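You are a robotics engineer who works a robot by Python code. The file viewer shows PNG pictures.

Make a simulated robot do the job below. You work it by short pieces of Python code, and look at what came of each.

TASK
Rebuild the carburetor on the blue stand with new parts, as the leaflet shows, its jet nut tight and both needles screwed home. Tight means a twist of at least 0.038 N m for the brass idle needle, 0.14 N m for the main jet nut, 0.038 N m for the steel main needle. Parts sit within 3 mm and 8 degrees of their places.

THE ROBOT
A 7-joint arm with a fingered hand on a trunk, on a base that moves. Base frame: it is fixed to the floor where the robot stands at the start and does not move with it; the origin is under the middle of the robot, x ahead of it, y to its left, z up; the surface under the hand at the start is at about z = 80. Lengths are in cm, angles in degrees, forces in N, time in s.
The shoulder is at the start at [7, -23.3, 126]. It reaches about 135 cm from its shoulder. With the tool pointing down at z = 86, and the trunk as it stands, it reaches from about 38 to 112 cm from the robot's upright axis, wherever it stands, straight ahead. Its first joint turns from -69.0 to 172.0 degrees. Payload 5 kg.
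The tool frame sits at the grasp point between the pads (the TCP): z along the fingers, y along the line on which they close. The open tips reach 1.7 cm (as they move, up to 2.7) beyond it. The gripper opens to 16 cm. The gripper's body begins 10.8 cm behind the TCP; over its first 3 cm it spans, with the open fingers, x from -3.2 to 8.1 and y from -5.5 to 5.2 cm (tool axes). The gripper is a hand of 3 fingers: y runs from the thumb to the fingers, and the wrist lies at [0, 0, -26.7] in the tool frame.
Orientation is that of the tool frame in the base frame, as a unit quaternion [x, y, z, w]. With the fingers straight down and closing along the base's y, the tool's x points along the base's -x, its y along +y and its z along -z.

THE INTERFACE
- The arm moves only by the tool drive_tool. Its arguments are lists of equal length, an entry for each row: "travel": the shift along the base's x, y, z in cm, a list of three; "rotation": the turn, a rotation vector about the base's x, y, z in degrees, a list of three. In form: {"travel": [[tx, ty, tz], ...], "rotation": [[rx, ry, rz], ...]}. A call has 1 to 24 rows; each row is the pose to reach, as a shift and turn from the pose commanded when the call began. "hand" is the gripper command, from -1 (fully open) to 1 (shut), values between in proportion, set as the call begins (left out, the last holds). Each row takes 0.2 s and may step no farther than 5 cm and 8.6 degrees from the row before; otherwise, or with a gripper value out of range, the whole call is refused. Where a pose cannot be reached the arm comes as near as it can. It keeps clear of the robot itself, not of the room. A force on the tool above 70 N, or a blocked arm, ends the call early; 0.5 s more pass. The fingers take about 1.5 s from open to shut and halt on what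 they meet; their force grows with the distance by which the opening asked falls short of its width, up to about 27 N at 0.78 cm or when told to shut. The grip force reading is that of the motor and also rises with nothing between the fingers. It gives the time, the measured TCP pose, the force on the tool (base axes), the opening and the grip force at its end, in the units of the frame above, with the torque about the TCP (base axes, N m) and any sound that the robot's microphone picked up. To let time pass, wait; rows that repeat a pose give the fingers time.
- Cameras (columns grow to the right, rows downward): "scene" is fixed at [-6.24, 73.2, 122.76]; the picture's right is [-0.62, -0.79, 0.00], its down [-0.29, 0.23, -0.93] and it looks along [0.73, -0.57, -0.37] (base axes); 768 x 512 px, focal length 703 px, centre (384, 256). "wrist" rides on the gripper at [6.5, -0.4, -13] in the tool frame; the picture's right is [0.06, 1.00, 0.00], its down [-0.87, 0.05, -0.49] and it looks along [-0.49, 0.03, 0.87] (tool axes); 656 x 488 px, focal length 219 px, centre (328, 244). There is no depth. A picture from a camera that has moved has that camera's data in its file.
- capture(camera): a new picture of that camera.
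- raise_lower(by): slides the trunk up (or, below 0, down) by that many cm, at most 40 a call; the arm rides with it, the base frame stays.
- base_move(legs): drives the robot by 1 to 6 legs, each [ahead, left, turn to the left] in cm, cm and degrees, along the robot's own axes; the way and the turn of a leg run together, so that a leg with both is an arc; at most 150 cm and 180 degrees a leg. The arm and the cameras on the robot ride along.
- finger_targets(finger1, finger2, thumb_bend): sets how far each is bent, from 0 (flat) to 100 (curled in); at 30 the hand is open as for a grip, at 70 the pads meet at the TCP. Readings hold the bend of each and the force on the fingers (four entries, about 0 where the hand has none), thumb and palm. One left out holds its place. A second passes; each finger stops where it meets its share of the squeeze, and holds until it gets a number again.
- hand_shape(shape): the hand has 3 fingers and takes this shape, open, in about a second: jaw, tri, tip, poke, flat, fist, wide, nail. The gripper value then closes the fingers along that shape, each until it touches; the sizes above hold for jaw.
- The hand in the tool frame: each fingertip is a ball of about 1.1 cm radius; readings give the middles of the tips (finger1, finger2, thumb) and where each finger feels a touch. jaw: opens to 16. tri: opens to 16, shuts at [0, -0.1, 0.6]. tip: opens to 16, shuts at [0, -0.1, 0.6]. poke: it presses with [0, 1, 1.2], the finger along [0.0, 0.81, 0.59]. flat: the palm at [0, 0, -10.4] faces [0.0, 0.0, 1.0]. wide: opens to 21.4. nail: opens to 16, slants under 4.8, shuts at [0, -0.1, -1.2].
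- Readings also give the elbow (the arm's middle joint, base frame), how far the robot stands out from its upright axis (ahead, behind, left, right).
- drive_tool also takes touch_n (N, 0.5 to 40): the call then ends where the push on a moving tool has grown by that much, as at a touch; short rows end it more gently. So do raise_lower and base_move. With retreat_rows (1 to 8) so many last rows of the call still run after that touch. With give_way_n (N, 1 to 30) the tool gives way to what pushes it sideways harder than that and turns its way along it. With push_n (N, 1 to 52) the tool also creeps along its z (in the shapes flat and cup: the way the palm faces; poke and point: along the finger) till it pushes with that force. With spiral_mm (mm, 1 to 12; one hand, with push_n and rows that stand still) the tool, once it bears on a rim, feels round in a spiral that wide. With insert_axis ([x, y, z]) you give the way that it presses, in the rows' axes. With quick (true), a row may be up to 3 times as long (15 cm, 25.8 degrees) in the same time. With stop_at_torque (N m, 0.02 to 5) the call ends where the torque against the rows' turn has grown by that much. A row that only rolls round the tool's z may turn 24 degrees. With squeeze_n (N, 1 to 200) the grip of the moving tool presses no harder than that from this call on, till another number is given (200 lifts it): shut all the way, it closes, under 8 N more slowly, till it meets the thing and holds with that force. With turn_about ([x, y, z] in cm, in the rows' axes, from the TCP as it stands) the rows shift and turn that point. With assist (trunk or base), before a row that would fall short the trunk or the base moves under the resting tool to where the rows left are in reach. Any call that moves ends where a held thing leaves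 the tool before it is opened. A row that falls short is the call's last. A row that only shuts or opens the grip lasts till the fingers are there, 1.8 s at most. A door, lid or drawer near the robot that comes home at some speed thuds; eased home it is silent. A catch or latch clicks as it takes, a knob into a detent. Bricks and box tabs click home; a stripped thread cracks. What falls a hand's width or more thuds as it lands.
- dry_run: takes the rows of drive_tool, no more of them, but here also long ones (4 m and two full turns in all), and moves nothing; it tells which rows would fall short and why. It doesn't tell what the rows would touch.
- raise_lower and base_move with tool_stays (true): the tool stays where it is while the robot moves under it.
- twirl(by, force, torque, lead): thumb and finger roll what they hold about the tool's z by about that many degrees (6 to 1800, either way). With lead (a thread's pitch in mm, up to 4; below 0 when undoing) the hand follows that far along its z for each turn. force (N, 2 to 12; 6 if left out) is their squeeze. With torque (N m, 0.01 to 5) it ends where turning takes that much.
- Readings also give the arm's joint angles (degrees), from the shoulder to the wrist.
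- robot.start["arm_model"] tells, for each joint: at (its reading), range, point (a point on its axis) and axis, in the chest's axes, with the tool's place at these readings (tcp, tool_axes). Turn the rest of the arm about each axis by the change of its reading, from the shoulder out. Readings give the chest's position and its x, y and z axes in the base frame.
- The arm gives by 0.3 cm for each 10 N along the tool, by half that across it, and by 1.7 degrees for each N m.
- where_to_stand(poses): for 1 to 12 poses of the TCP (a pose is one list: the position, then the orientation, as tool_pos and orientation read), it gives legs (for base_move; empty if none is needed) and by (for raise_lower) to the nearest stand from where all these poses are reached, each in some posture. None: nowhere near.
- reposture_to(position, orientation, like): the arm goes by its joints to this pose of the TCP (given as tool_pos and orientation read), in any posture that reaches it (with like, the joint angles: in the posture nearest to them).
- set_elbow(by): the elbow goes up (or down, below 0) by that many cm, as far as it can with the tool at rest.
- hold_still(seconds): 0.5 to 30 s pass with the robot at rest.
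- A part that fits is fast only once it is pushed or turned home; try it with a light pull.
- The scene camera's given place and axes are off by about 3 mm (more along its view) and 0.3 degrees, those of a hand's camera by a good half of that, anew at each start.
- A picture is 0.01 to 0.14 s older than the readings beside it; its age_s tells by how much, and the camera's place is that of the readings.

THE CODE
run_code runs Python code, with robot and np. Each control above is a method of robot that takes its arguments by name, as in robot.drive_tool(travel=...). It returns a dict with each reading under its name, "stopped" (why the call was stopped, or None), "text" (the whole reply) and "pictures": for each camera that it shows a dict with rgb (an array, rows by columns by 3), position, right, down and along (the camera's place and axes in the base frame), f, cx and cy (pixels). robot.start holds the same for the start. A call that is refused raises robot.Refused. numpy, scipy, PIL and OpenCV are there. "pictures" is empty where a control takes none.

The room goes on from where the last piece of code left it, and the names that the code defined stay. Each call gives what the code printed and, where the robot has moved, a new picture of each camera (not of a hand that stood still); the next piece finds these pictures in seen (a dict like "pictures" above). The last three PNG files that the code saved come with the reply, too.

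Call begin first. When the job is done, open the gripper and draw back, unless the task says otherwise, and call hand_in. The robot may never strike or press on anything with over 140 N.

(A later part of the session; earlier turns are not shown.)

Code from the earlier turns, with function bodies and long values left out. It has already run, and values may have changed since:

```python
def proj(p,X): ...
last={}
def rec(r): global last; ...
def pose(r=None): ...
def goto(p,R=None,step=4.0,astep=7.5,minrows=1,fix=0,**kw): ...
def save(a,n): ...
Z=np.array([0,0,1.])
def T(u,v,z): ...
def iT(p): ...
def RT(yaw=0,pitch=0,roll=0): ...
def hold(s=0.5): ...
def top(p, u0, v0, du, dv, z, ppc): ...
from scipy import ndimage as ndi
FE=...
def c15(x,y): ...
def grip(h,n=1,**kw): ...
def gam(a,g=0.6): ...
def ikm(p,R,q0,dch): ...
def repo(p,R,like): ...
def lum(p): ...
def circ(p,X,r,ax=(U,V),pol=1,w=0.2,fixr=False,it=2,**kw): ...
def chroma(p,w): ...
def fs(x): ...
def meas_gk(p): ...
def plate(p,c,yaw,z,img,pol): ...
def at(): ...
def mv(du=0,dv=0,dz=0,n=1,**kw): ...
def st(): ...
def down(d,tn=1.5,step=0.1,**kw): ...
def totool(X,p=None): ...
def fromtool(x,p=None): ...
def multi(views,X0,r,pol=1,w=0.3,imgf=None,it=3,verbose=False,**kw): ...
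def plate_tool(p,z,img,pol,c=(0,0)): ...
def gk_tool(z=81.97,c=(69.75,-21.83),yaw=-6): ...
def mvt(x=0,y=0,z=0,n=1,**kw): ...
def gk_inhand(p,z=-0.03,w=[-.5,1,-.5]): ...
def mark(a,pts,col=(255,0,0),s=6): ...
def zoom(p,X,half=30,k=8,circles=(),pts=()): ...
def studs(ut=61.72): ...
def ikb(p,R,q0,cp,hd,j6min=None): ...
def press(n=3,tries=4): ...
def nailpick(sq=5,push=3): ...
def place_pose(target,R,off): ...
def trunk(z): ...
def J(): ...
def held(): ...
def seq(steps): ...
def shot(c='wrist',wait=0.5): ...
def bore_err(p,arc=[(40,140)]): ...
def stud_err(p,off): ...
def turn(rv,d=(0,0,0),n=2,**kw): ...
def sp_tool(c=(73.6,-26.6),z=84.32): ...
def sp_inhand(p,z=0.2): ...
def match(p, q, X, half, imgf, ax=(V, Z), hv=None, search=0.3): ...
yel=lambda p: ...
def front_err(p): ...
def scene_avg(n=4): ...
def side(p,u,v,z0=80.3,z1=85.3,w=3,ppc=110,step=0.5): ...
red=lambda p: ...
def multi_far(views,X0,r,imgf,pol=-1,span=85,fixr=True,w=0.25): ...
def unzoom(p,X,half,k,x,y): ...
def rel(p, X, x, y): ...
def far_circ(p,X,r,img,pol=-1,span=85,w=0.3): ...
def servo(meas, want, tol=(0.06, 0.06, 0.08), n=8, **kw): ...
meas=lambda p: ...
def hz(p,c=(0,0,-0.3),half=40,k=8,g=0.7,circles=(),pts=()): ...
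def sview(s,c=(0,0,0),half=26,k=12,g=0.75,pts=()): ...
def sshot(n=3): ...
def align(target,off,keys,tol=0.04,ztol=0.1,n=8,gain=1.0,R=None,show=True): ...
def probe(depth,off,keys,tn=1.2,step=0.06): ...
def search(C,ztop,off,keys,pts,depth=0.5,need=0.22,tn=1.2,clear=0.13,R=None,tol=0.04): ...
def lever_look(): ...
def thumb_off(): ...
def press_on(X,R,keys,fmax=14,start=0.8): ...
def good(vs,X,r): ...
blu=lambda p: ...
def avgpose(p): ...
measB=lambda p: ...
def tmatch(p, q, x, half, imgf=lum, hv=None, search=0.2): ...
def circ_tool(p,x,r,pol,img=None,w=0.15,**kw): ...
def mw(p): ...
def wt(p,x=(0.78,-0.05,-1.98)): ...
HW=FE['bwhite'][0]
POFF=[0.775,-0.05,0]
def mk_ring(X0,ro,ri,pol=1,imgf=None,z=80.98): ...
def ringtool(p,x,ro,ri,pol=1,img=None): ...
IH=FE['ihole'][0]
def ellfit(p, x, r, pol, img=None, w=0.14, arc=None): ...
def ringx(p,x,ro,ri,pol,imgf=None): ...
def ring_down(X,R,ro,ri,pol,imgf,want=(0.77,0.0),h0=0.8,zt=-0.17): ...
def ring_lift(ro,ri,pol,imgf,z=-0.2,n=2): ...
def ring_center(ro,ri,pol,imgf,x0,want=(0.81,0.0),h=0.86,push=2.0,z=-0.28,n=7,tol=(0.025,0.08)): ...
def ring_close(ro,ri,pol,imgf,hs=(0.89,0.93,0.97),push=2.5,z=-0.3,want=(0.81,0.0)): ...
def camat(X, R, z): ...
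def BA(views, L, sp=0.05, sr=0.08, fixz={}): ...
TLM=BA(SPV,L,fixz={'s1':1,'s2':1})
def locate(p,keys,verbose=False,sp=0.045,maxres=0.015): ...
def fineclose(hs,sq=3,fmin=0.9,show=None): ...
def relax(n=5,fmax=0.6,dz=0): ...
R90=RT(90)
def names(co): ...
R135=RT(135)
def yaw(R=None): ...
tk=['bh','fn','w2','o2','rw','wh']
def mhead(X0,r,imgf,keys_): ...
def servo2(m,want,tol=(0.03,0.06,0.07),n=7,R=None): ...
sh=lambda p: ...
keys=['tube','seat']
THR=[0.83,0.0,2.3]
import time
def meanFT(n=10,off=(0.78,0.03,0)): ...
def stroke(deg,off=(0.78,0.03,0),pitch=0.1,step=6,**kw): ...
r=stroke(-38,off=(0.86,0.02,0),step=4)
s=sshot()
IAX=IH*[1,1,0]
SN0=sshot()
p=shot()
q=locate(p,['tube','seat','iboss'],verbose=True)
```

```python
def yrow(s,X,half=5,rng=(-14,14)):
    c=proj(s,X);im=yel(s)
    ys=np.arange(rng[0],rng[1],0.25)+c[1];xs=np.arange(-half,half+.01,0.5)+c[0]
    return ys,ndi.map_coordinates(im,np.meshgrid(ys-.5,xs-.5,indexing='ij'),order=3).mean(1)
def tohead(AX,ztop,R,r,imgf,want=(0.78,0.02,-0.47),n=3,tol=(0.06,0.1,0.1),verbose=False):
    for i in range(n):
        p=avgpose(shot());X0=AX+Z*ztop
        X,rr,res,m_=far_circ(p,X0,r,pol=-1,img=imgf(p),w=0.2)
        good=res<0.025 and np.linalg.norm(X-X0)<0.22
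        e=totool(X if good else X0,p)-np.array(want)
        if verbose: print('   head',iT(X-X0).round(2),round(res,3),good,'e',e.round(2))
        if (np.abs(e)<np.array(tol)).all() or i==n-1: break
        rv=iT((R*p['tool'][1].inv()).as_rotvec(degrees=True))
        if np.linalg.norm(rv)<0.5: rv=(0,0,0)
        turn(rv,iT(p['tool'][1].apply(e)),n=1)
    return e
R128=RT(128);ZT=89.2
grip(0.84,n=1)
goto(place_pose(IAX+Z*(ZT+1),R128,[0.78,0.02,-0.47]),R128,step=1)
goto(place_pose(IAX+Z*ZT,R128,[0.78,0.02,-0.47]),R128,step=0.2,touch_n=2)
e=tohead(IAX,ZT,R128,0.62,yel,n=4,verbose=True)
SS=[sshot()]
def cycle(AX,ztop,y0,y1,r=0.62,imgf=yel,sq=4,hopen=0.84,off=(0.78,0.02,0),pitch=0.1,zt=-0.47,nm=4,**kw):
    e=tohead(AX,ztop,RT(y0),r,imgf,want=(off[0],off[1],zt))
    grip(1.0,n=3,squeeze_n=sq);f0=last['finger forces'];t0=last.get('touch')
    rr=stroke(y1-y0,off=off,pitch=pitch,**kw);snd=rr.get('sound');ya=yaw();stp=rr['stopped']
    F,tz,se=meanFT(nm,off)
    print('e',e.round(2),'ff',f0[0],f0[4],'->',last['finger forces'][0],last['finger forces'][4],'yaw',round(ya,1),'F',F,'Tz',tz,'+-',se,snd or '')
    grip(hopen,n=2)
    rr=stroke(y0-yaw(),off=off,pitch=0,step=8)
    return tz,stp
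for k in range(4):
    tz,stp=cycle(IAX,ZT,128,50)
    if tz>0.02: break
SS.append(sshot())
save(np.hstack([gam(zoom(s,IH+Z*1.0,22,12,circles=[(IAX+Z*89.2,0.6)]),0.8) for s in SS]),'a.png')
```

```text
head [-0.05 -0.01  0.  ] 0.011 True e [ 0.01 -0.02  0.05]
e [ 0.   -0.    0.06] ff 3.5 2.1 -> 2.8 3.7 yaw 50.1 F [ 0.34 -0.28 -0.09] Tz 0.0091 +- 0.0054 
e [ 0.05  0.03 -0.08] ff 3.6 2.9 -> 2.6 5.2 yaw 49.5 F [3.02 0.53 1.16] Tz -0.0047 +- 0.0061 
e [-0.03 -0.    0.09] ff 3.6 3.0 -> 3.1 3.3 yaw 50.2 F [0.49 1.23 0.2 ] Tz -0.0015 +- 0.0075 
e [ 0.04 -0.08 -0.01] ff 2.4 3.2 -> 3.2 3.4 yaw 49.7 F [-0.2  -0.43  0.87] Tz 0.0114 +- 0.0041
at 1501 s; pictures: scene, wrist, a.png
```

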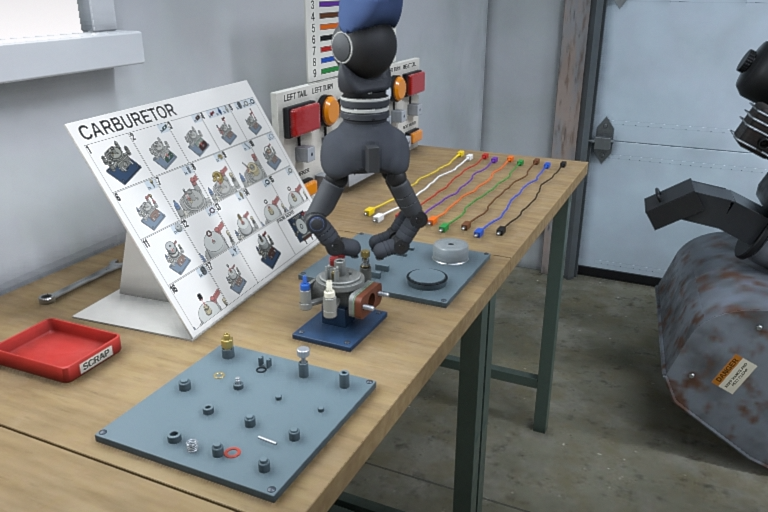

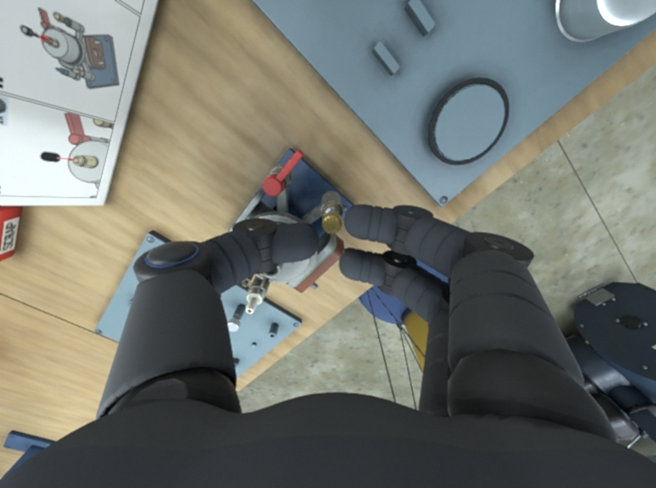

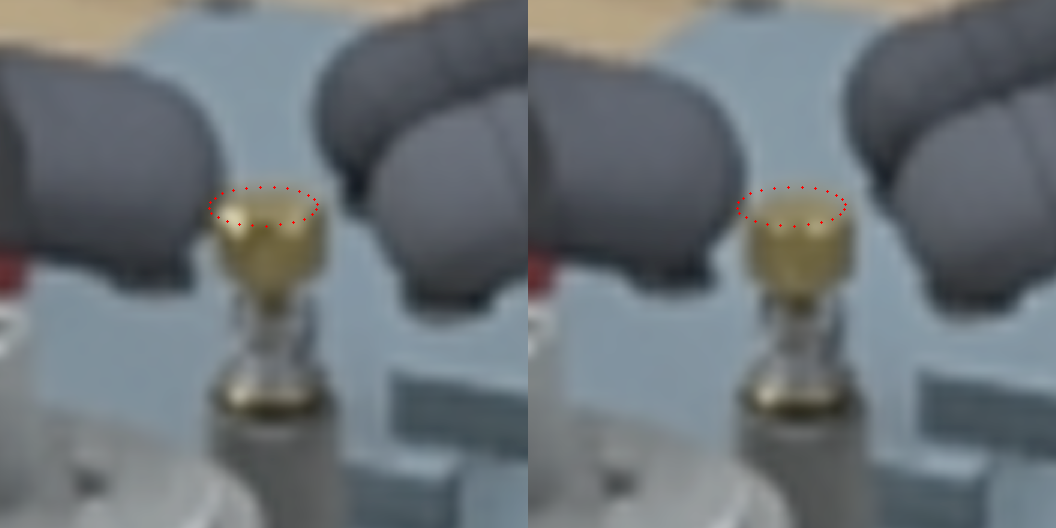

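```python
def topedge(s,X,imgf=yel,half=3,rng=(-7,3)):
    c=proj(s,X);im=imgf(s)
    ys=np.arange(rng[0],rng[1],0.1)+c[1];xs=np.arange(-half,half+.01,0.5)+c[0]
    pr=ndi.map_coordinates(im,np.meshgrid(ys-.5,xs-.5,indexing='ij'),order=3).mean(1)
    g=ndi.gaussian_filter1d(np.gradient(pr),3);g=np.clip(g-0.4*g.max(),0,None)
    return (ys*g).sum()/g.sum()
ppc=(proj(SS[0],IAX+Z*88.2)-proj(SS[0],IAX+Z*89.2))[1]
Y0=topedge(SS[0],IAX+Z*89.2)
def zhead(s): return 89.2-(topedge(s,IAX+Z*ZT)-Y0)/ppc
print(ppc,[round(zhead(s),3) for s in SS])
ZT=zhead(SS[-1]);NST=4
for k in range(8):
    tz,stp=cycle(IAX,ZT,128,50);NST+=1
    SS.append(sshot());z_=zhead(SS[-1]);print(NST,'z',round(z_,3));ZT=z_
    if tz>0.02: break
save(np.hstack([gam(zoom(s,IH+Z*1.0,22,12,circles=[(IAX+Z*89.2,0.6)]),0.8) for s in (SS[0],SS[-1])]),'a.png')
```

```text
7.000939365161287 [np.float64(89.2), np.float64(89.154)]
e [0.04 0.01 0.07] ff 2.2 2.9 -> 3.7 3.2 yaw 49.9 F [-1.15 -0.98  1.59] Tz -0.0059 +- 0.0108 
5 z 89.136
e [-0.   -0.04  0.09] ff 3.3 2.6 -> 4.3 2.6 yaw 50.3 F [-1.86 -0.76  1.4 ] Tz -0.0005 +- 0.0082 
6 z 89.118
e [0.03 0.06 0.06] ff 2.6 2.3 -> 3.7 3.5 yaw 49.8 F [-0.24 -0.22  1.61] Tz 0.0028 +- 0.0114 
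7 z 89.095
e [0.03 0.06 0.04] ff 3.2 1.4 -> 3.7 3.3 yaw 49.9 F [-0.69 -1.01  1.23] Tz 0.0188 +- 0.0094 
8 z 89.095
e [ 0.01 -0.02  0.02] ff 3.6 3.4 -> 2.7 3.1 yaw 49.8 F [-0.33 -1.56 -0.03] Tz 0.0063 +- 0.0074 
9 z 89.082
e [-0.12 -0.02  0.18] ff 3.4 3.0 -> 5.0 2.5 yaw 49.7 F [-2.43  0.75  1.51] Tz 0.0081 +- 0.0146 
10 z 89.062
e [-0.05 -0.03  0.01] ff 2.8 2.6 -> 3.3 1.8 yaw 49.8 F [-1.29 -0.23  1.23] Tz 0.0163 +- 0.0087 
11 z 89.073
e [-0.01 -0.05  0.04] ff 3.1 3.4 -> 4.8 2.4 yaw 49.9 F [-2.23  0.23  0.95] Tz 0.0093 +- 0.0109 
12 z 89.067
at 1593 s; pictures: scene, wrist, a.png
```

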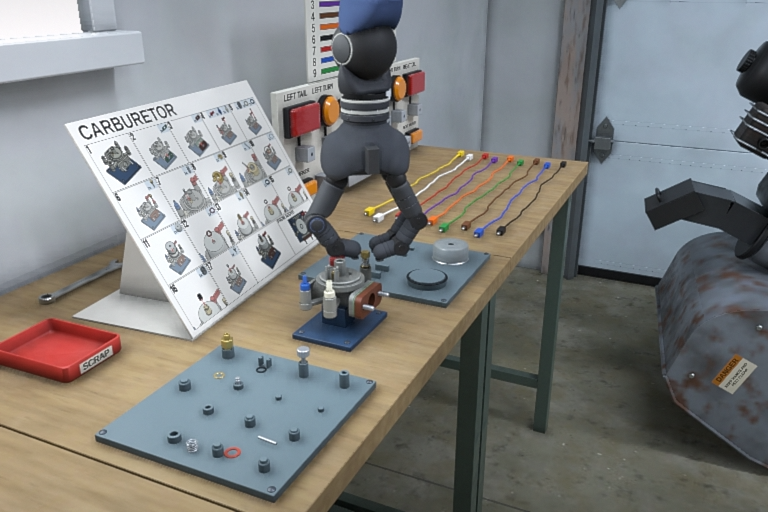

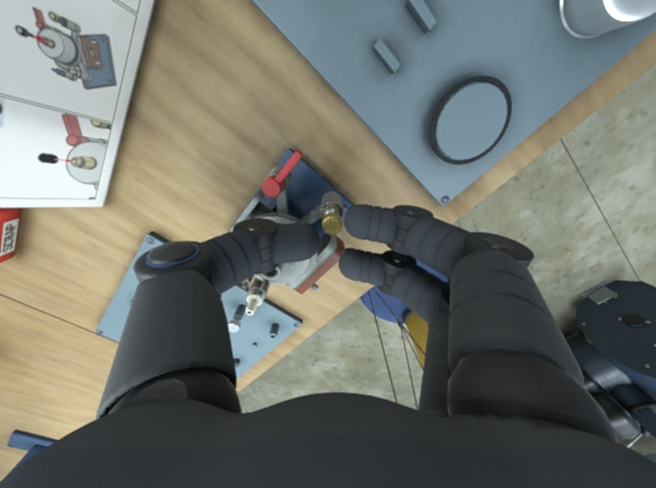

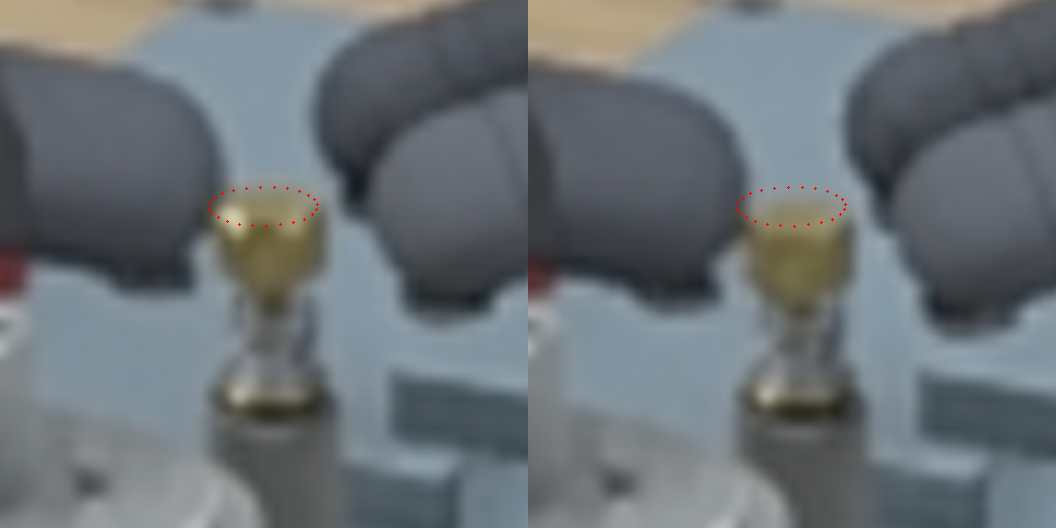

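```python
def cycle2(AX,ztop,y0,y1,sq,tq,r=0.62,imgf=yel,hopen=0.84,off=(0.78,0.02,0),pitch=0.06,zt=-0.47,step=3.3,nm=12,back=True):
    e=tohead(AX,ztop,RT(y0),r,imgf,want=(off[0],off[1],zt),n=4,tol=(0.04,0.08,0.1))
    grip(1.0,n=3,squeeze_n=sq);hold(1.5);f0=last['finger forces']
    rr=stroke(y1-y0,off=off,pitch=pitch,step=step,**({'stop_at_torque':tq} if tq else {}));snd=rr.get('sound');ya=yaw();stp=rr['stopped'];t1=rr['torque']
    Fa,ta,sa=meanFT(nm//2,off);F,tz,se=meanFT(nm//2,off)
    print('e',e.round(2),'ff',f0[0],f0[4],'->',last['finger forces'][0],last['finger forces'][4],'yaw',round(ya,1),'F',F,'T end',t1[2],'Tz',ta,tz,'+-',se,snd or '',last.get('touch'))
    if back:
        grip(hopen,n=2);rr=stroke(y0-yaw(),off=off,pitch=0,step=8)
    return (ta+tz)/2,stp
for k in range(2):
    tz,stp=cycle2(IAX,ZT,128,50,sq=7,tq=0.04);NST+=1
    SS.append(sshot(5));z_=zhead(SS[-1]);print(NST,'z',round(z_,3));ZT=z_
    if stp: break
print(last.keys())
```

```text
e [-0.03 -0.02  0.05] ff 4.5 4.7 -> 6.6 4.7 yaw 50.1 F [-1.34 -0.21  1.42] T end 0.01 Tz 0.0059 0.0084 +- 0.0072  [[0.97, 0.59, -0.18], None, [0.69, -0.62, -0.07]]
13 z 89.045
e [-0.02 -0.02  0.05] ff 4.0 5.2 -> 4.4 7.5 yaw 49.9 F [ 2.19 -2.81  1.83] T end 0.04 Tz 0.003 0.011 +- 0.0096  [[0.88, 0.72, -0.1], None, [0.62, -0.68, -0.2]]
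14 z 89.045
dict_keys(['stopped', 'text', 'time', 'tool_pos', 'orientation', 'wrist_force', 'mean force', 'torque', 'finger_gap', 'gripper_force', 'shape', 'bend', 'finger forces', 'fingertips', 'joint angles', 'elbow', 'trunk travel left (down, up)', 'robot x, y, heading', 'stands out', 'chest position', 'chest axes', 'pictures'])
at 1633 s; pictures: scene, wrist
```

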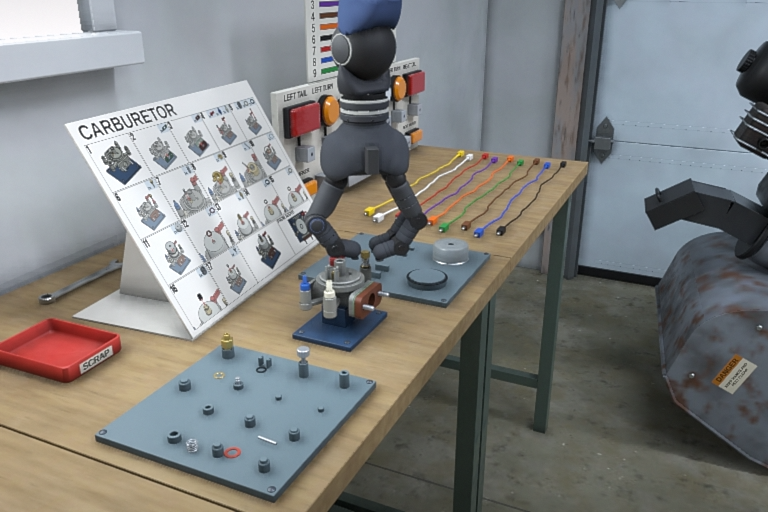

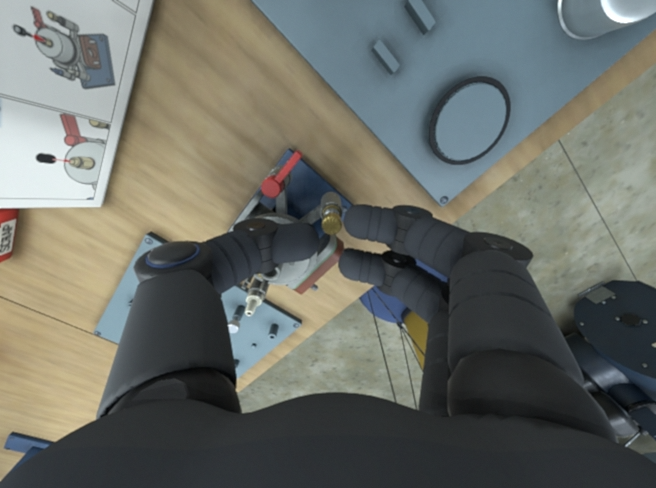

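```python
t0_=time.time()
for k in range(12):
    tz,stp=cycle2(IAX,ZT,128,50,sq=7,tq=0.04,step=4.5,nm=6,pitch=0.05);NST+=1
    SS.append(sshot(4));z_=zhead(SS[-1]);print(NST,'z',round(z_,3));ZT=z_
    if stp or tz>0.03: break
print(time.time()-t0_)
save(np.hstack([gam(zoom(s,IH+Z*1.0,22,12,circles=[(IAX+Z*89.2,0.6)]),0.8) for s in (SS[0],SS[-1])]),'a.png')
```

```text
e [ 0.01 -0.02  0.02] ff 4.6 4.7 -> 4.6 6.2 yaw 49.8 F [ 2.59 -1.77  1.6 ] T end 0.02 Tz -0.0017 0.0124 +- 0.0098  [[0.93, 0.69, -0.16], None, [0.61, -0.54, -0.07]]
15 z 89.02
e [-0.14 -0.07  0.2 ] ff 4.8 5.8 -> 6.6 5.3 yaw 49.8 F [-2.24 -1.41  1.39] T end -0.01 Tz -0.0016 0.0125 +- 0.0213  [[0.93, 0.55, -0.14], None, [0.57, -0.54, -0.22]]
16 z 88.999
e [ 0.06 -0.09 -0.04] ff 4.6 6.3 -> 4.5 6.9 yaw 49.9 F [ 2.71 -0.33  1.37] T end 0.0 Tz 0.0016 0.0058 +- 0.0072  [[0.9, 0.61, -0.11], None, [0.64, -0.55, -0.09]]
17 z 88.981
e [ 0.03 -0.01 -0.03] ff 4.1 5.1 -> 4.9 4.8 yaw 50.1 F [-1.08 -1.27 -0.12] T end -0.02 Tz 0.0043 0.0098 +- 0.0082  [[0.91, 0.73, -0.22], None, [0.64, -0.45, -0.22]]
18 z 88.953
e [ 0.03  0.02 -0.08] ff 5.8 5.9 -> 7.0 6.1 yaw 50.0 F [-1.38 -1.57  1.57] T end 0.0 Tz 0.0168 -0.0067 +- 0.0027  [[0.95, 0.65, -0.08], None, [0.7, -0.58, -0.12]]
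19 z 88.936
e [ 0.03  0.03 -0.07] ff 5.2 4.8 -> 5.7 5.6 yaw 49.9 F [-1.17 -1.37  1.07] T end -0.02 Tz 0.0037 -0.0036 +- 0.0072  [[0.87, 0.69, -0.16], None, [0.68, -0.62, -0.22]]
20 z 88.909
e [ 0.   -0.04  0.06] ff 4.9 6.4 -> 4.7 8.3 yaw 49.7 F [ 3.59 -0.47  1.57] T end 0.07 Tz 0.0324 0.02 +- 0.0152  [[0.94, 0.72, -0.12], None, [0.75, -0.52, -0.1]]
21 z 88.905
e [-0.1  -0.    0.09] ff 4.5 5.0 -> 6.5 4.6 yaw 49.9 F [-2.4  -0.64  1.49] T end 0.0 Tz -0.0254 -0.0026 +- 0.0152  [[0.89, 0.72, -0.08], None, [0.61, -0.53, -0.28]]
22 z 88.908
e [ 0.02 -0.02 -0.07] ff 4.6 4.9 -> 8.6 5.0 yaw 49.9 F [-3.96 -4.22  0.65] T end 0.03 Tz 0.0373 0.0413 +- 0.0082  [[0.97, 0.54, -0.16], None, [0.73, -0.71, -0.22]]
23 z 88.909
164.7310757637024
at 1779 s; pictures: scene, wrist, a.png
```

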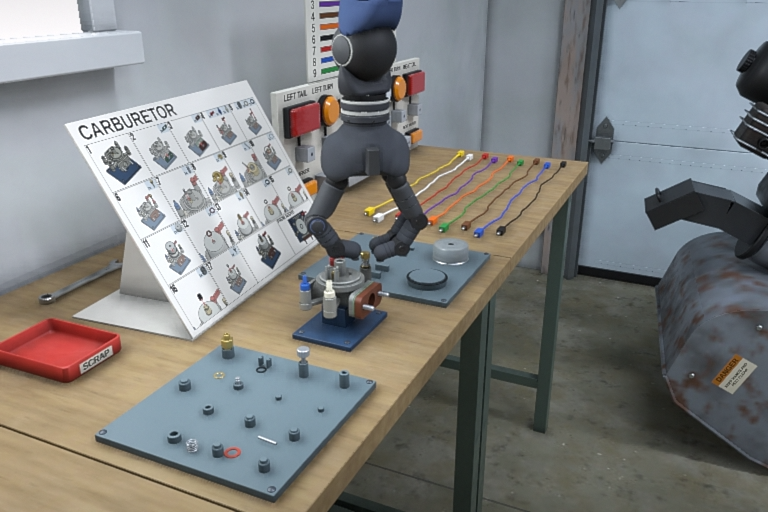

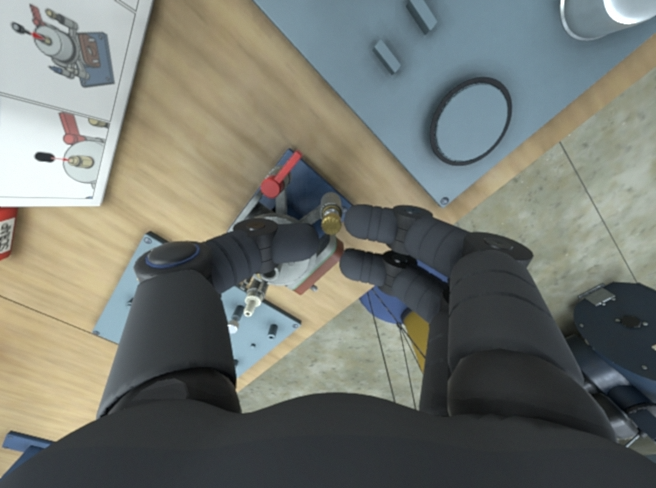

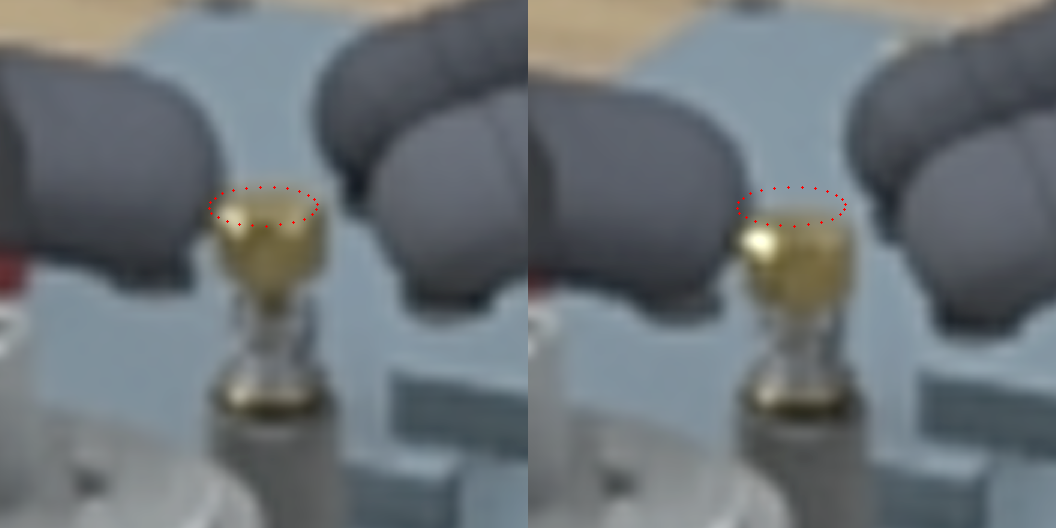

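```python
def tighten(AX,ztop,y0,sq,target,steps,r=0.62,imgf=yel,off=(0.79,0.03,0),zt=-0.47,nm=12,center=True):
    if center:
        e=tohead(AX,ztop,RT(y0),r,imgf,want=(off[0],off[1],zt),n=5,tol=(0.04,0.06,0.1),verbose=True)
        grip(1.0,n=3,squeeze_n=sq);hold(2.5)
    F,tz,se=meanFT(nm,off);print('start F',F,'Tz',tz,'+-',se,last['finger forces'])
    out=[]
    for d_ in steps:
        rr=stroke(-d_,off=off,pitch=0,step=1.5);snd=rr.get('sound')
        F,tz,se=meanFT(nm,off);out.append(tz)
        print('yaw',round(yaw(),1),'F',F,'T end',rr['torque'][2],'Tz',tz,'+-',se,last['finger forces'][0],last['finger forces'][4],last.get('touch'),snd or '')
        if tz>target or snd: break
    return out
o_=tighten(IAX,ZT,128,12,0.052,[3,3,3,4,4,5])
```

```text
head [-0.05  0.    0.  ] 0.016 True e [-0.04 -0.03  0.04]
start F [2.1  0.55 1.29] Tz -0.0052 +- 0.0032 [7.5, 0.0, 0.1, 0.0, 9.5, 0.1]
yaw 125.2 F [ 3.75 -1.37  1.44] T end 0.09 Tz 0.0361 +- 0.0061 9.3 9.8 [[0.84, 0.72, -0.13], None, [0.68, -0.63, -0.18]] 
yaw 122.1 F [ 3.02 -1.3   2.04] T end 0.06 Tz 0.0186 +- 0.0052 9.2 9.6 [[0.86, 0.56, -0.09], None, [0.63, -0.58, -0.18]] 
yaw 119.2 F [ 4.61 -1.21  1.93] T end 0.05 Tz 0.0177 +- 0.0065 9.6 11.3 [[0.94, 0.56, -0.14], None, [0.55, -0.61, -0.23]] 
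yaw 115.2 F [ 2.85 -2.34  0.08] T end 0.05 Tz 0.0556 +- 0.0057 9.9 9.1 [[0.9, 0.58, -0.12], None, [0.72, -0.57, -0.18]]
at 1817 s; pictures: scene, wrist
```

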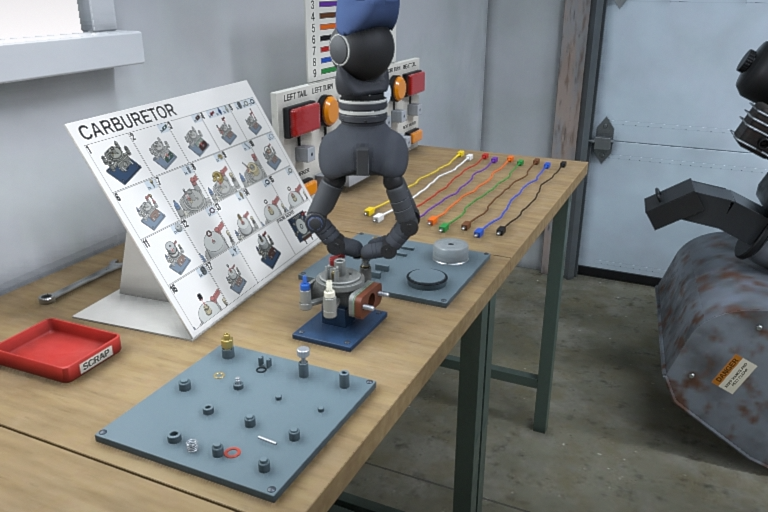

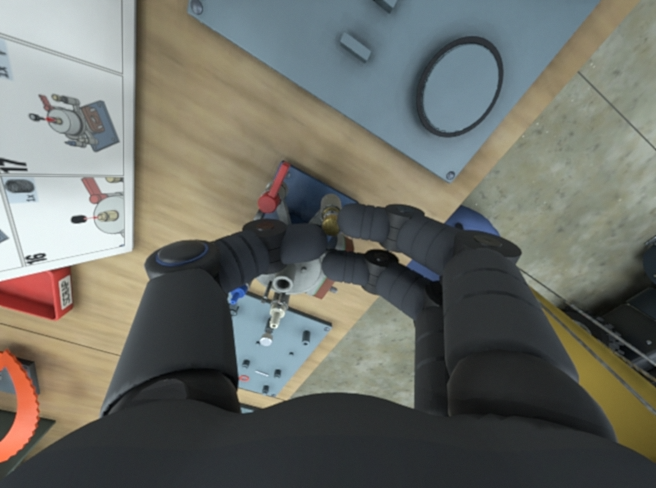

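```python
o_=tighten(IAX,ZT,128,12,0.055,[2,2,3],center=False,nm=20)
```

```text
start F [ 2.54 -2.3   0.23] Tz 0.0596 +- 0.0039 [9.8, 0.0, 0.0, 0.0, 9.2, 0.0]
yaw 113.2 F [ 4.12 -1.84  1.84] T end 0.06 Tz 0.0408 +- 0.0042 9.9 10.9 [[0.89, 0.61, -0.14], None, [0.72, -0.62, -0.18]] 
yaw 111.4 F [ 2.19 -2.35  2.59] T end 0.08 Tz 0.0513 +- 0.004 11.0 10.3 [[0.85, 0.6, -0.11], None, [0.67, -0.63, -0.25]] 
yaw 108.4 F [ 6.23 -3.71 -0.01] T end 0.1 Tz 0.0609 +- 0.0045 10.4 11.7 [[0.95, 0.67, -0.14], None, [0.7, -0.56, -0.21]]
at 1860 s; pictures: scene, wrist
```

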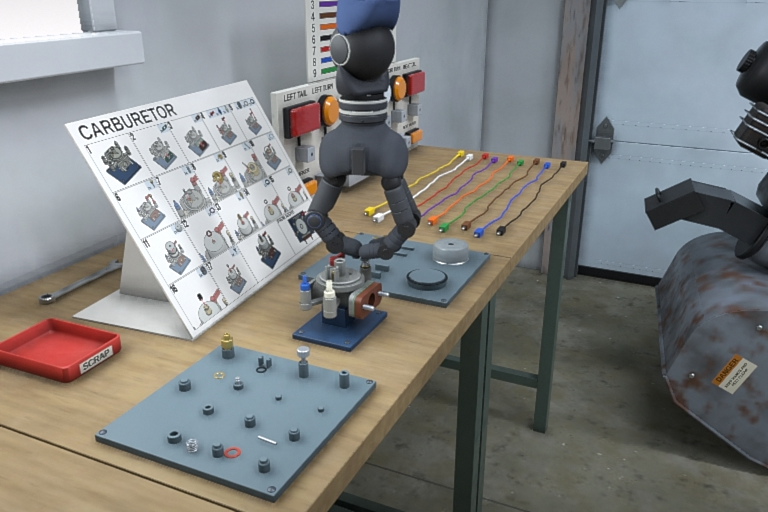

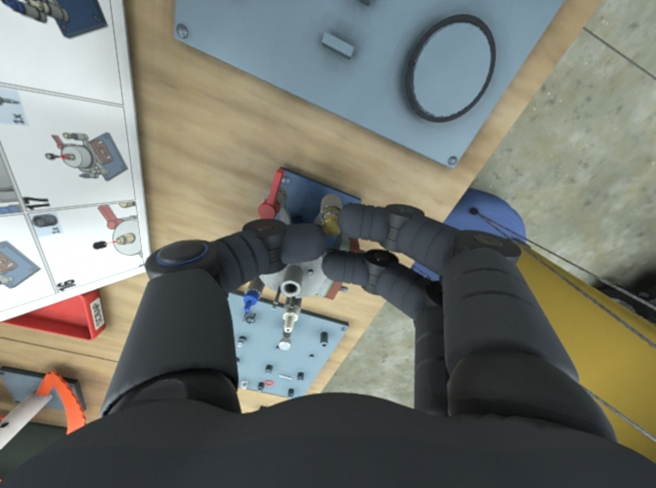

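```python
grip(0.84,n=3,squeeze_n=4);st();mv(dz=4,n=5)
s=sshot(5);print(zhead(s))
FN=TLM['fn']
a=gam(zoom(s,IH+Z*1.0,22,12),0.8);b=gam(zoom(s,FN-Z*0.5,14,19,circles=[(FN,0.25)]),0.9)
save(np.hstack([a,b[:528,:528]]),'a.png')
goto(place_pose(FN+Z*11,R90,POFF),R90,step=3)
FV=[]
for tgt in [camat(FN,R90,87),place_pose(FN+Z*2.5,R90,POFF),place_pose(FN+Z*2.5+T(0,-7,3),R90,POFF)]:
    goto(tgt,R90,step=2);FV.append(locate(shot(),tk))
save(np.hstack([zoom(p,FN-Z*0.4,14,18) for p in FV]),'b.png')
```

```text
at [66.53 -9.48 88.36] F [ 1.21  0.36 -0.25] T [-0.   -0.01 -0.03] gap 1.21 ff [0.0, 0.0, 0.1, 0.1, 0.1, 0.0] tips [[1.54, 1.71, -1.21], [-1.46, 1.72, -1.22], [0.02, -1.88, -1.31]] 
88.91820258679614
at 1872 s; pictures: scene, wrist, a.png, b.png
```

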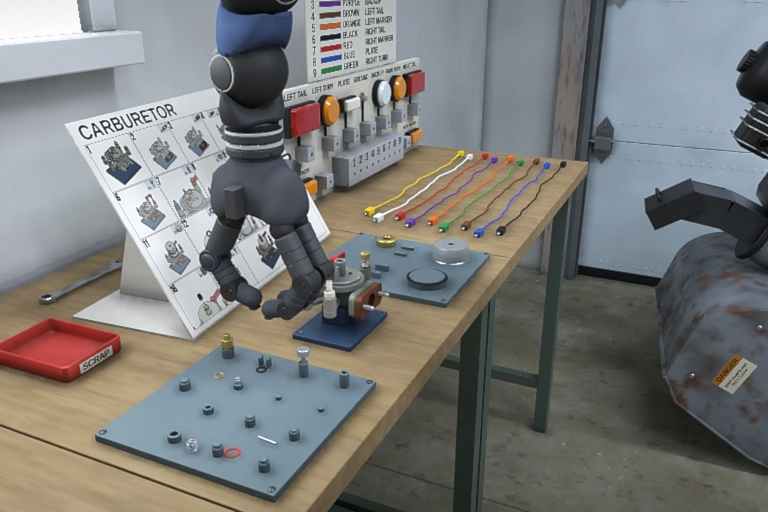

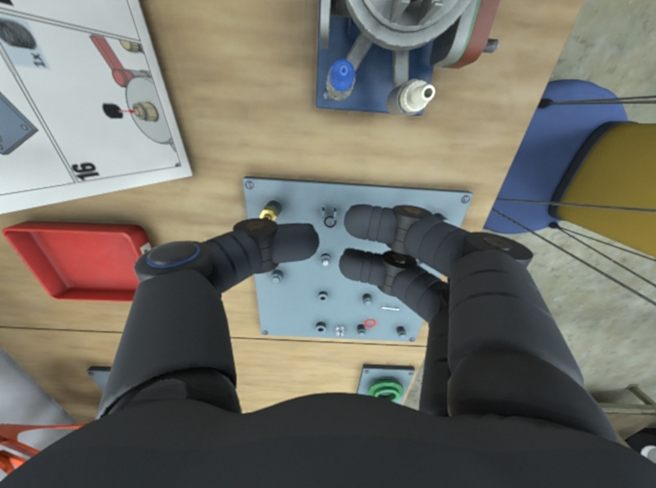

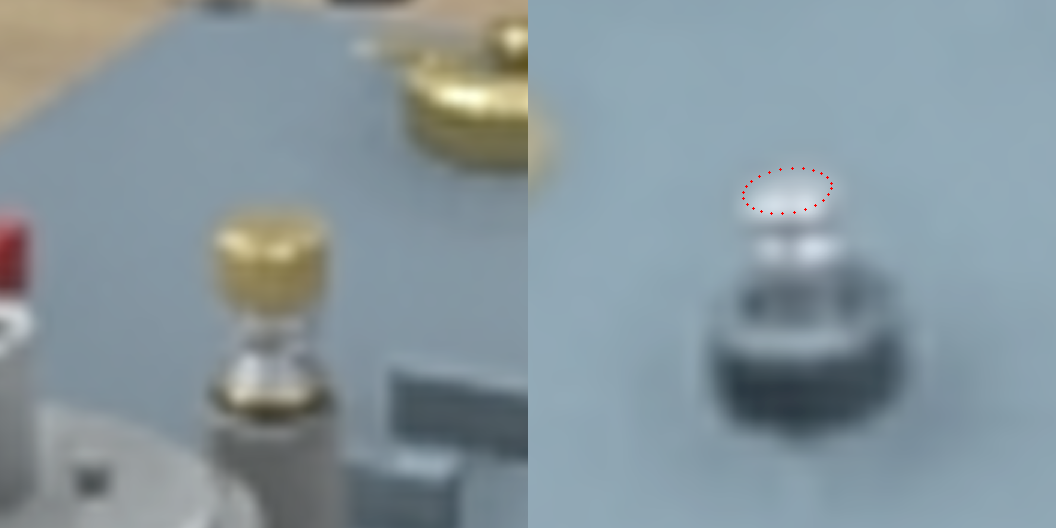

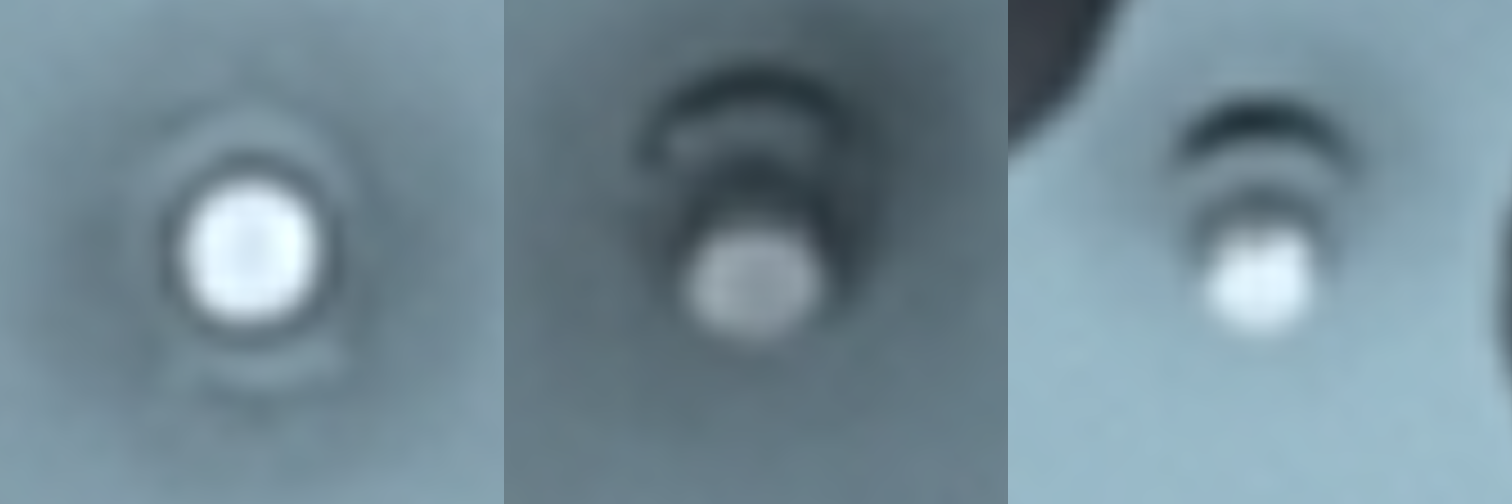

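```python
SEAT=FE['seat'][0];TUBE=FE['tube'][0];print(iT(SEAT),iT(TUBE))
R180=RT(180);CV2=[]
mv(dz=6,n=2);grip(0.8,n=1)
goto(place_pose(SEAT+Z*7,R180,POFF),R180,step=3)
for tgt in [place_pose(SEAT+Z*3,R180,POFF),place_pose(SEAT+Z*1.6,R180,POFF),place_pose(SEAT+Z*2+T(-2.5,0,0),R180,POFF),camat(SEAT,R180,90.6),camat(SEAT+T(0,2,0),R180,91),camat(SEAT+T(-2,-2,0),R180,91.5)]:
    goto(tgt,R180,step=1.5);CV2.append(avgpose(shot()))
save(CV2[1]['rgb'],'a.png')
save(np.hstack([zoom(CV2[1],SEAT,40,9),zoom(CV2[3],SEAT,40,9)]),'b.png')
```

```text
[67.63 -3.54 88.36] [67.63 -4.82 89.51]
at 1884 s; pictures: scene, wrist, a.png, b.png
```

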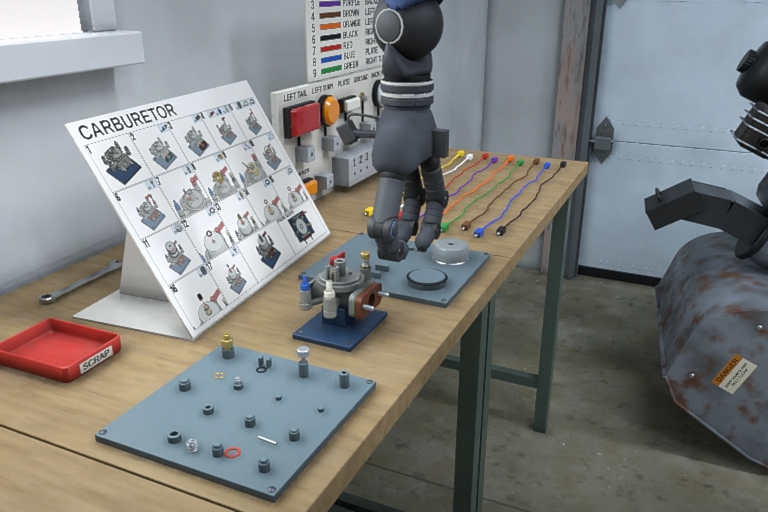

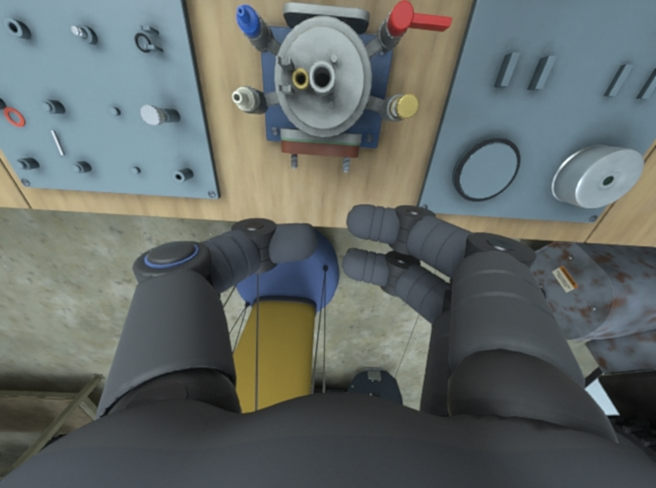

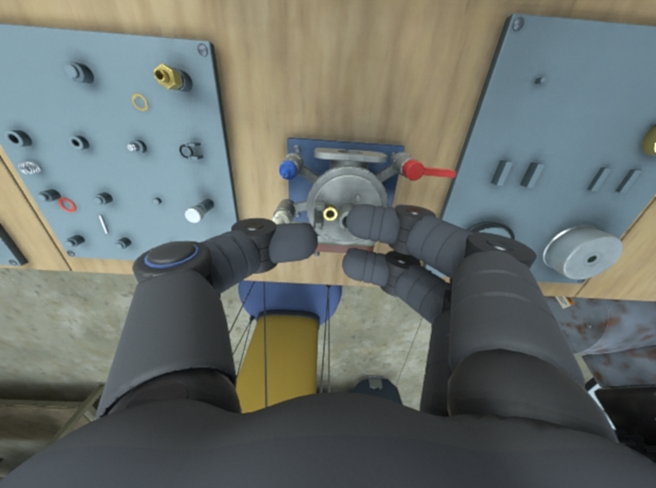

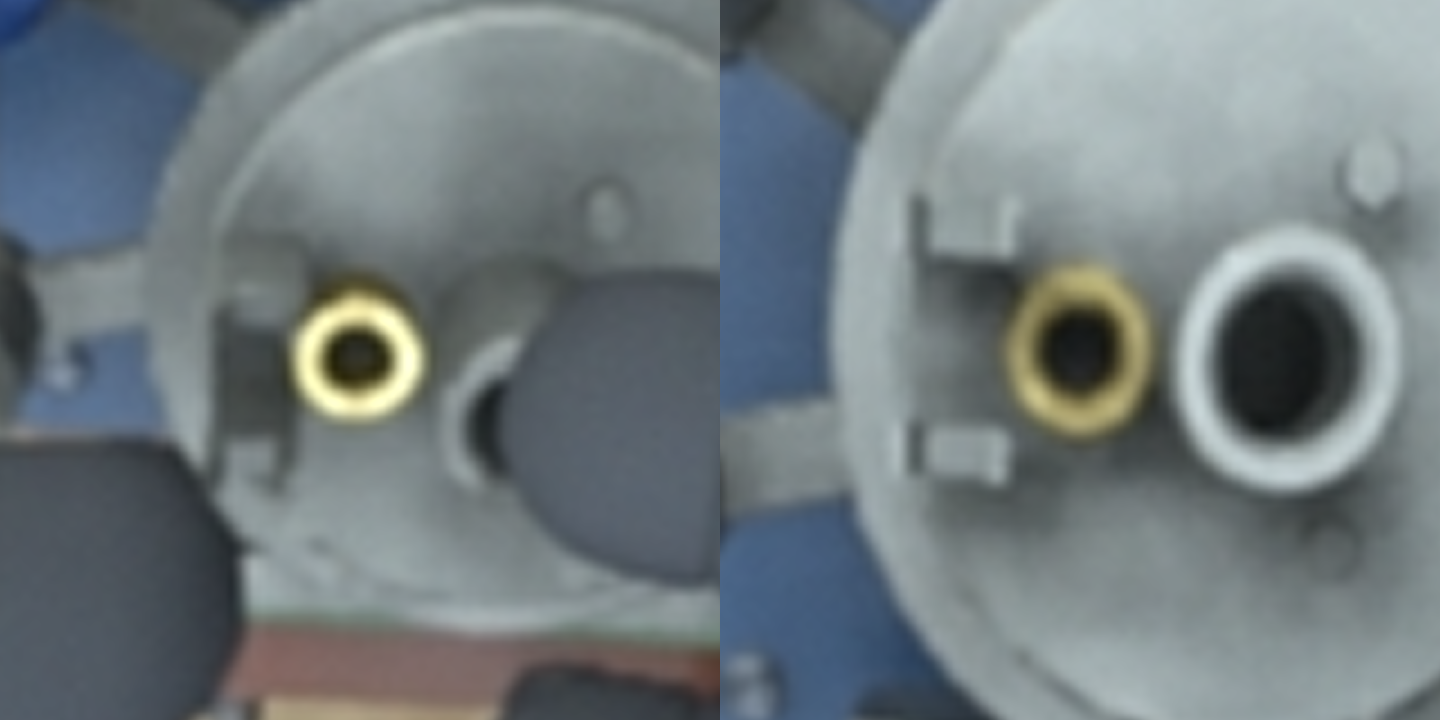

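```python
L2={'seat':(SEAT,0.3,1,None),'seato':(SEAT,0.48,-1,yel),'tube':(TUBE,0.46,1,None,[2,3,4,5]),'wtop':(HW+Z*2.16,0.16,1,None,[2,3,4,5]),'ihead':(IAX+Z*88.9,0.62,-1,yel,[3,4,5])}
CL=BA(CV2,L2)
for p in CV2:
    a_=circ(p,SEAT,0.3,pol=1,w=0.15,it=3);b_=circ(p,SEAT,0.48,pol=-1,w=0.15,it=3,img=yel(p));print(iT(a_[0]).round(3),round(a_[1],3),round(a_[2],3),iT(b_[0]).round(3),round(b_[1],3),round(b_[2],3))
save(np.hstack([top(CV2[3],67.63,-3.5,4,4,89.5,170),top(CV2[4],67.63,-3.5,4,4,89.5,170)]),'a.png')
```

```text
obs 23 rms px 0.1 max 0.28 rot 0.07
   seat [67.634, -3.543, 88.348] 6
   seato [67.634, -3.549, 88.289] 6
   tube [67.65, -4.825, 89.477] 4
   wtop [66.429, 0.158, 88.858] 4
   ihead [66.653, -10.047, 88.839] 3
[67.68 -3.52 88.36] 0.281 0.007 [67.7  -3.52 88.36] 0.528 0.01
[67.63 -3.52 88.36] 0.289 0.001 [67.64 -3.52 88.36] 0.52 0.007
[67.58 -3.56 88.36] 0.276 0.008 [67.61 -3.59 88.36] 0.518 0.008
[67.69 -3.53 88.36] 0.292 0.008 [67.68 -3.53 88.36] 0.495 0.006
[67.69 -3.56 88.36] 0.291 0.007 [67.69 -3.56 88.36] 0.499 0.007
[67.52 -3.59 88.36] 0.307 0.005 [67.5  -3.59 88.36] 0.496 0.007
at 1884 s; pictures: a.png
```

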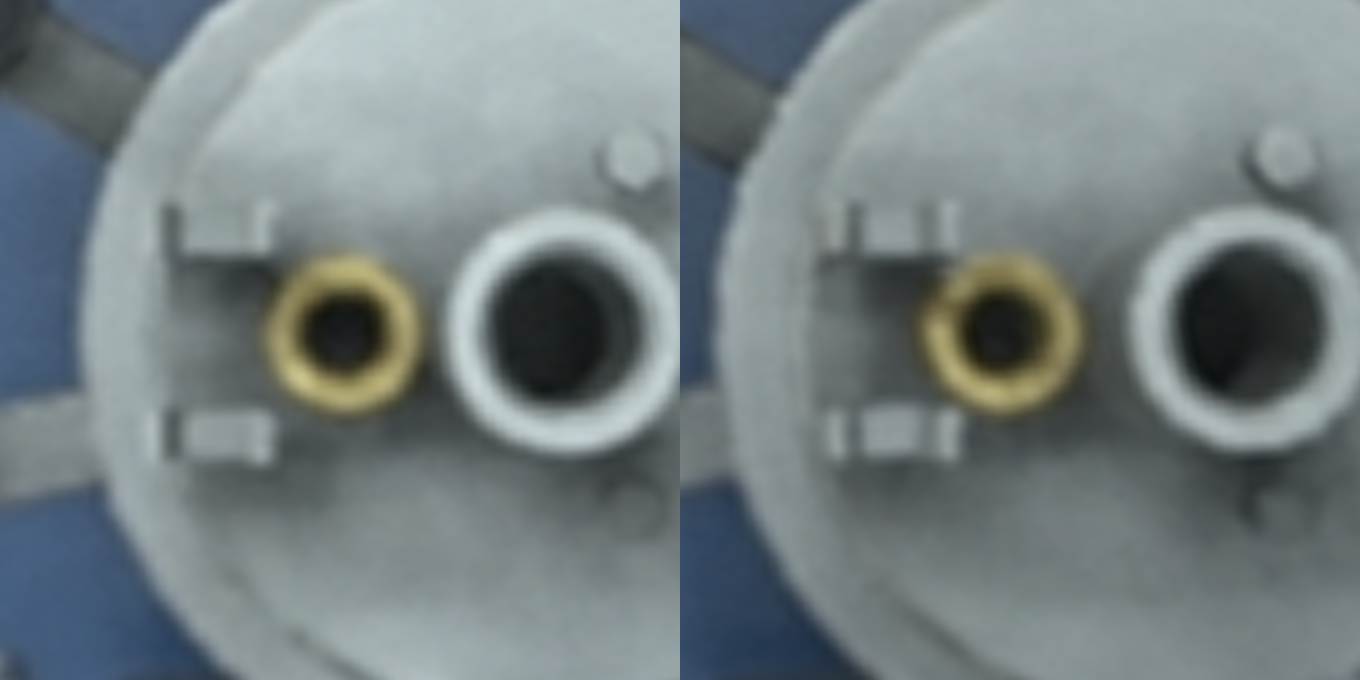

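```python
goto(place_pose(FN+Z*10,R180,POFF),R180,step=3)
goto(place_pose(FN+Z*1.2,R180,POFF),R180,step=2);grip(0.9,n=2,squeeze_n=2)
tk=['bh','w2','o2','rw','wh']
def mfn(p):
    q=locate(p,tk);X,rr,res,n=far_circ(q,FN,0.25,pol=-1,img=lum(q),w=0.12);print('    fn',iT(X-FN).round(3),round(res,3),q['nlm'])
    return (X if res<0.02 and np.linalg.norm(X-FN)<0.1 else FN),q
q,e=servo2(mfn,[0.79,-0.03,0.35],tol=(0.06,0.06,0.1),n=3,R=R180)
q,e=servo2(mfn,[0.79,-0.03,-0.36],tol=(0.025,0.05,0.04),n=10,R=R180);st()
s=sshot()
shf=lambda p:hz(p,(0.8,0,-0.3),16,10,circles=[((0.79,-0.03,-0.36),0.25)])
save(np.hstack([hz(q,(0.8,0,-0.3),20,14,circles=[((0.79,-0.03,-0.36),0.25)]),gam(zoom(s,FN,20,14),0.8)]),'a.png')
```

```text
fn [0.02 0.   0.  ] 0.006 3
  e [-0.03  0.03  0.73]
    fn [-0.   -0.01  0.  ] 0.006 3
  e [-0.04 -0.01  0.06]
    fn [-0.01 -0.    0.  ] 0.0 3
  e [-0.05 -0.02  0.78]
    fn [ 0.   -0.01  0.  ] 0.005 3
  e [ 0.02 -0.01  0.05]
    fn [ 0.   -0.01  0.  ] 0.005 3
  e [ 0.01 -0.02 -0.01]
at [69.52 14.06 81.86] F [-0.25 -0.1   0.07] T [-0.    0.04 -0.01] gap 0.88 ff [0.0, 0.0, 0.0, 0.0, 0.0, 0.0] tips [[1.47, 1.56, -1.22], [-1.58, 1.44, -1.2], [-0.01, -1.6, -1.43]]
at 1895 s; pictures: scene, wrist, a.png
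```

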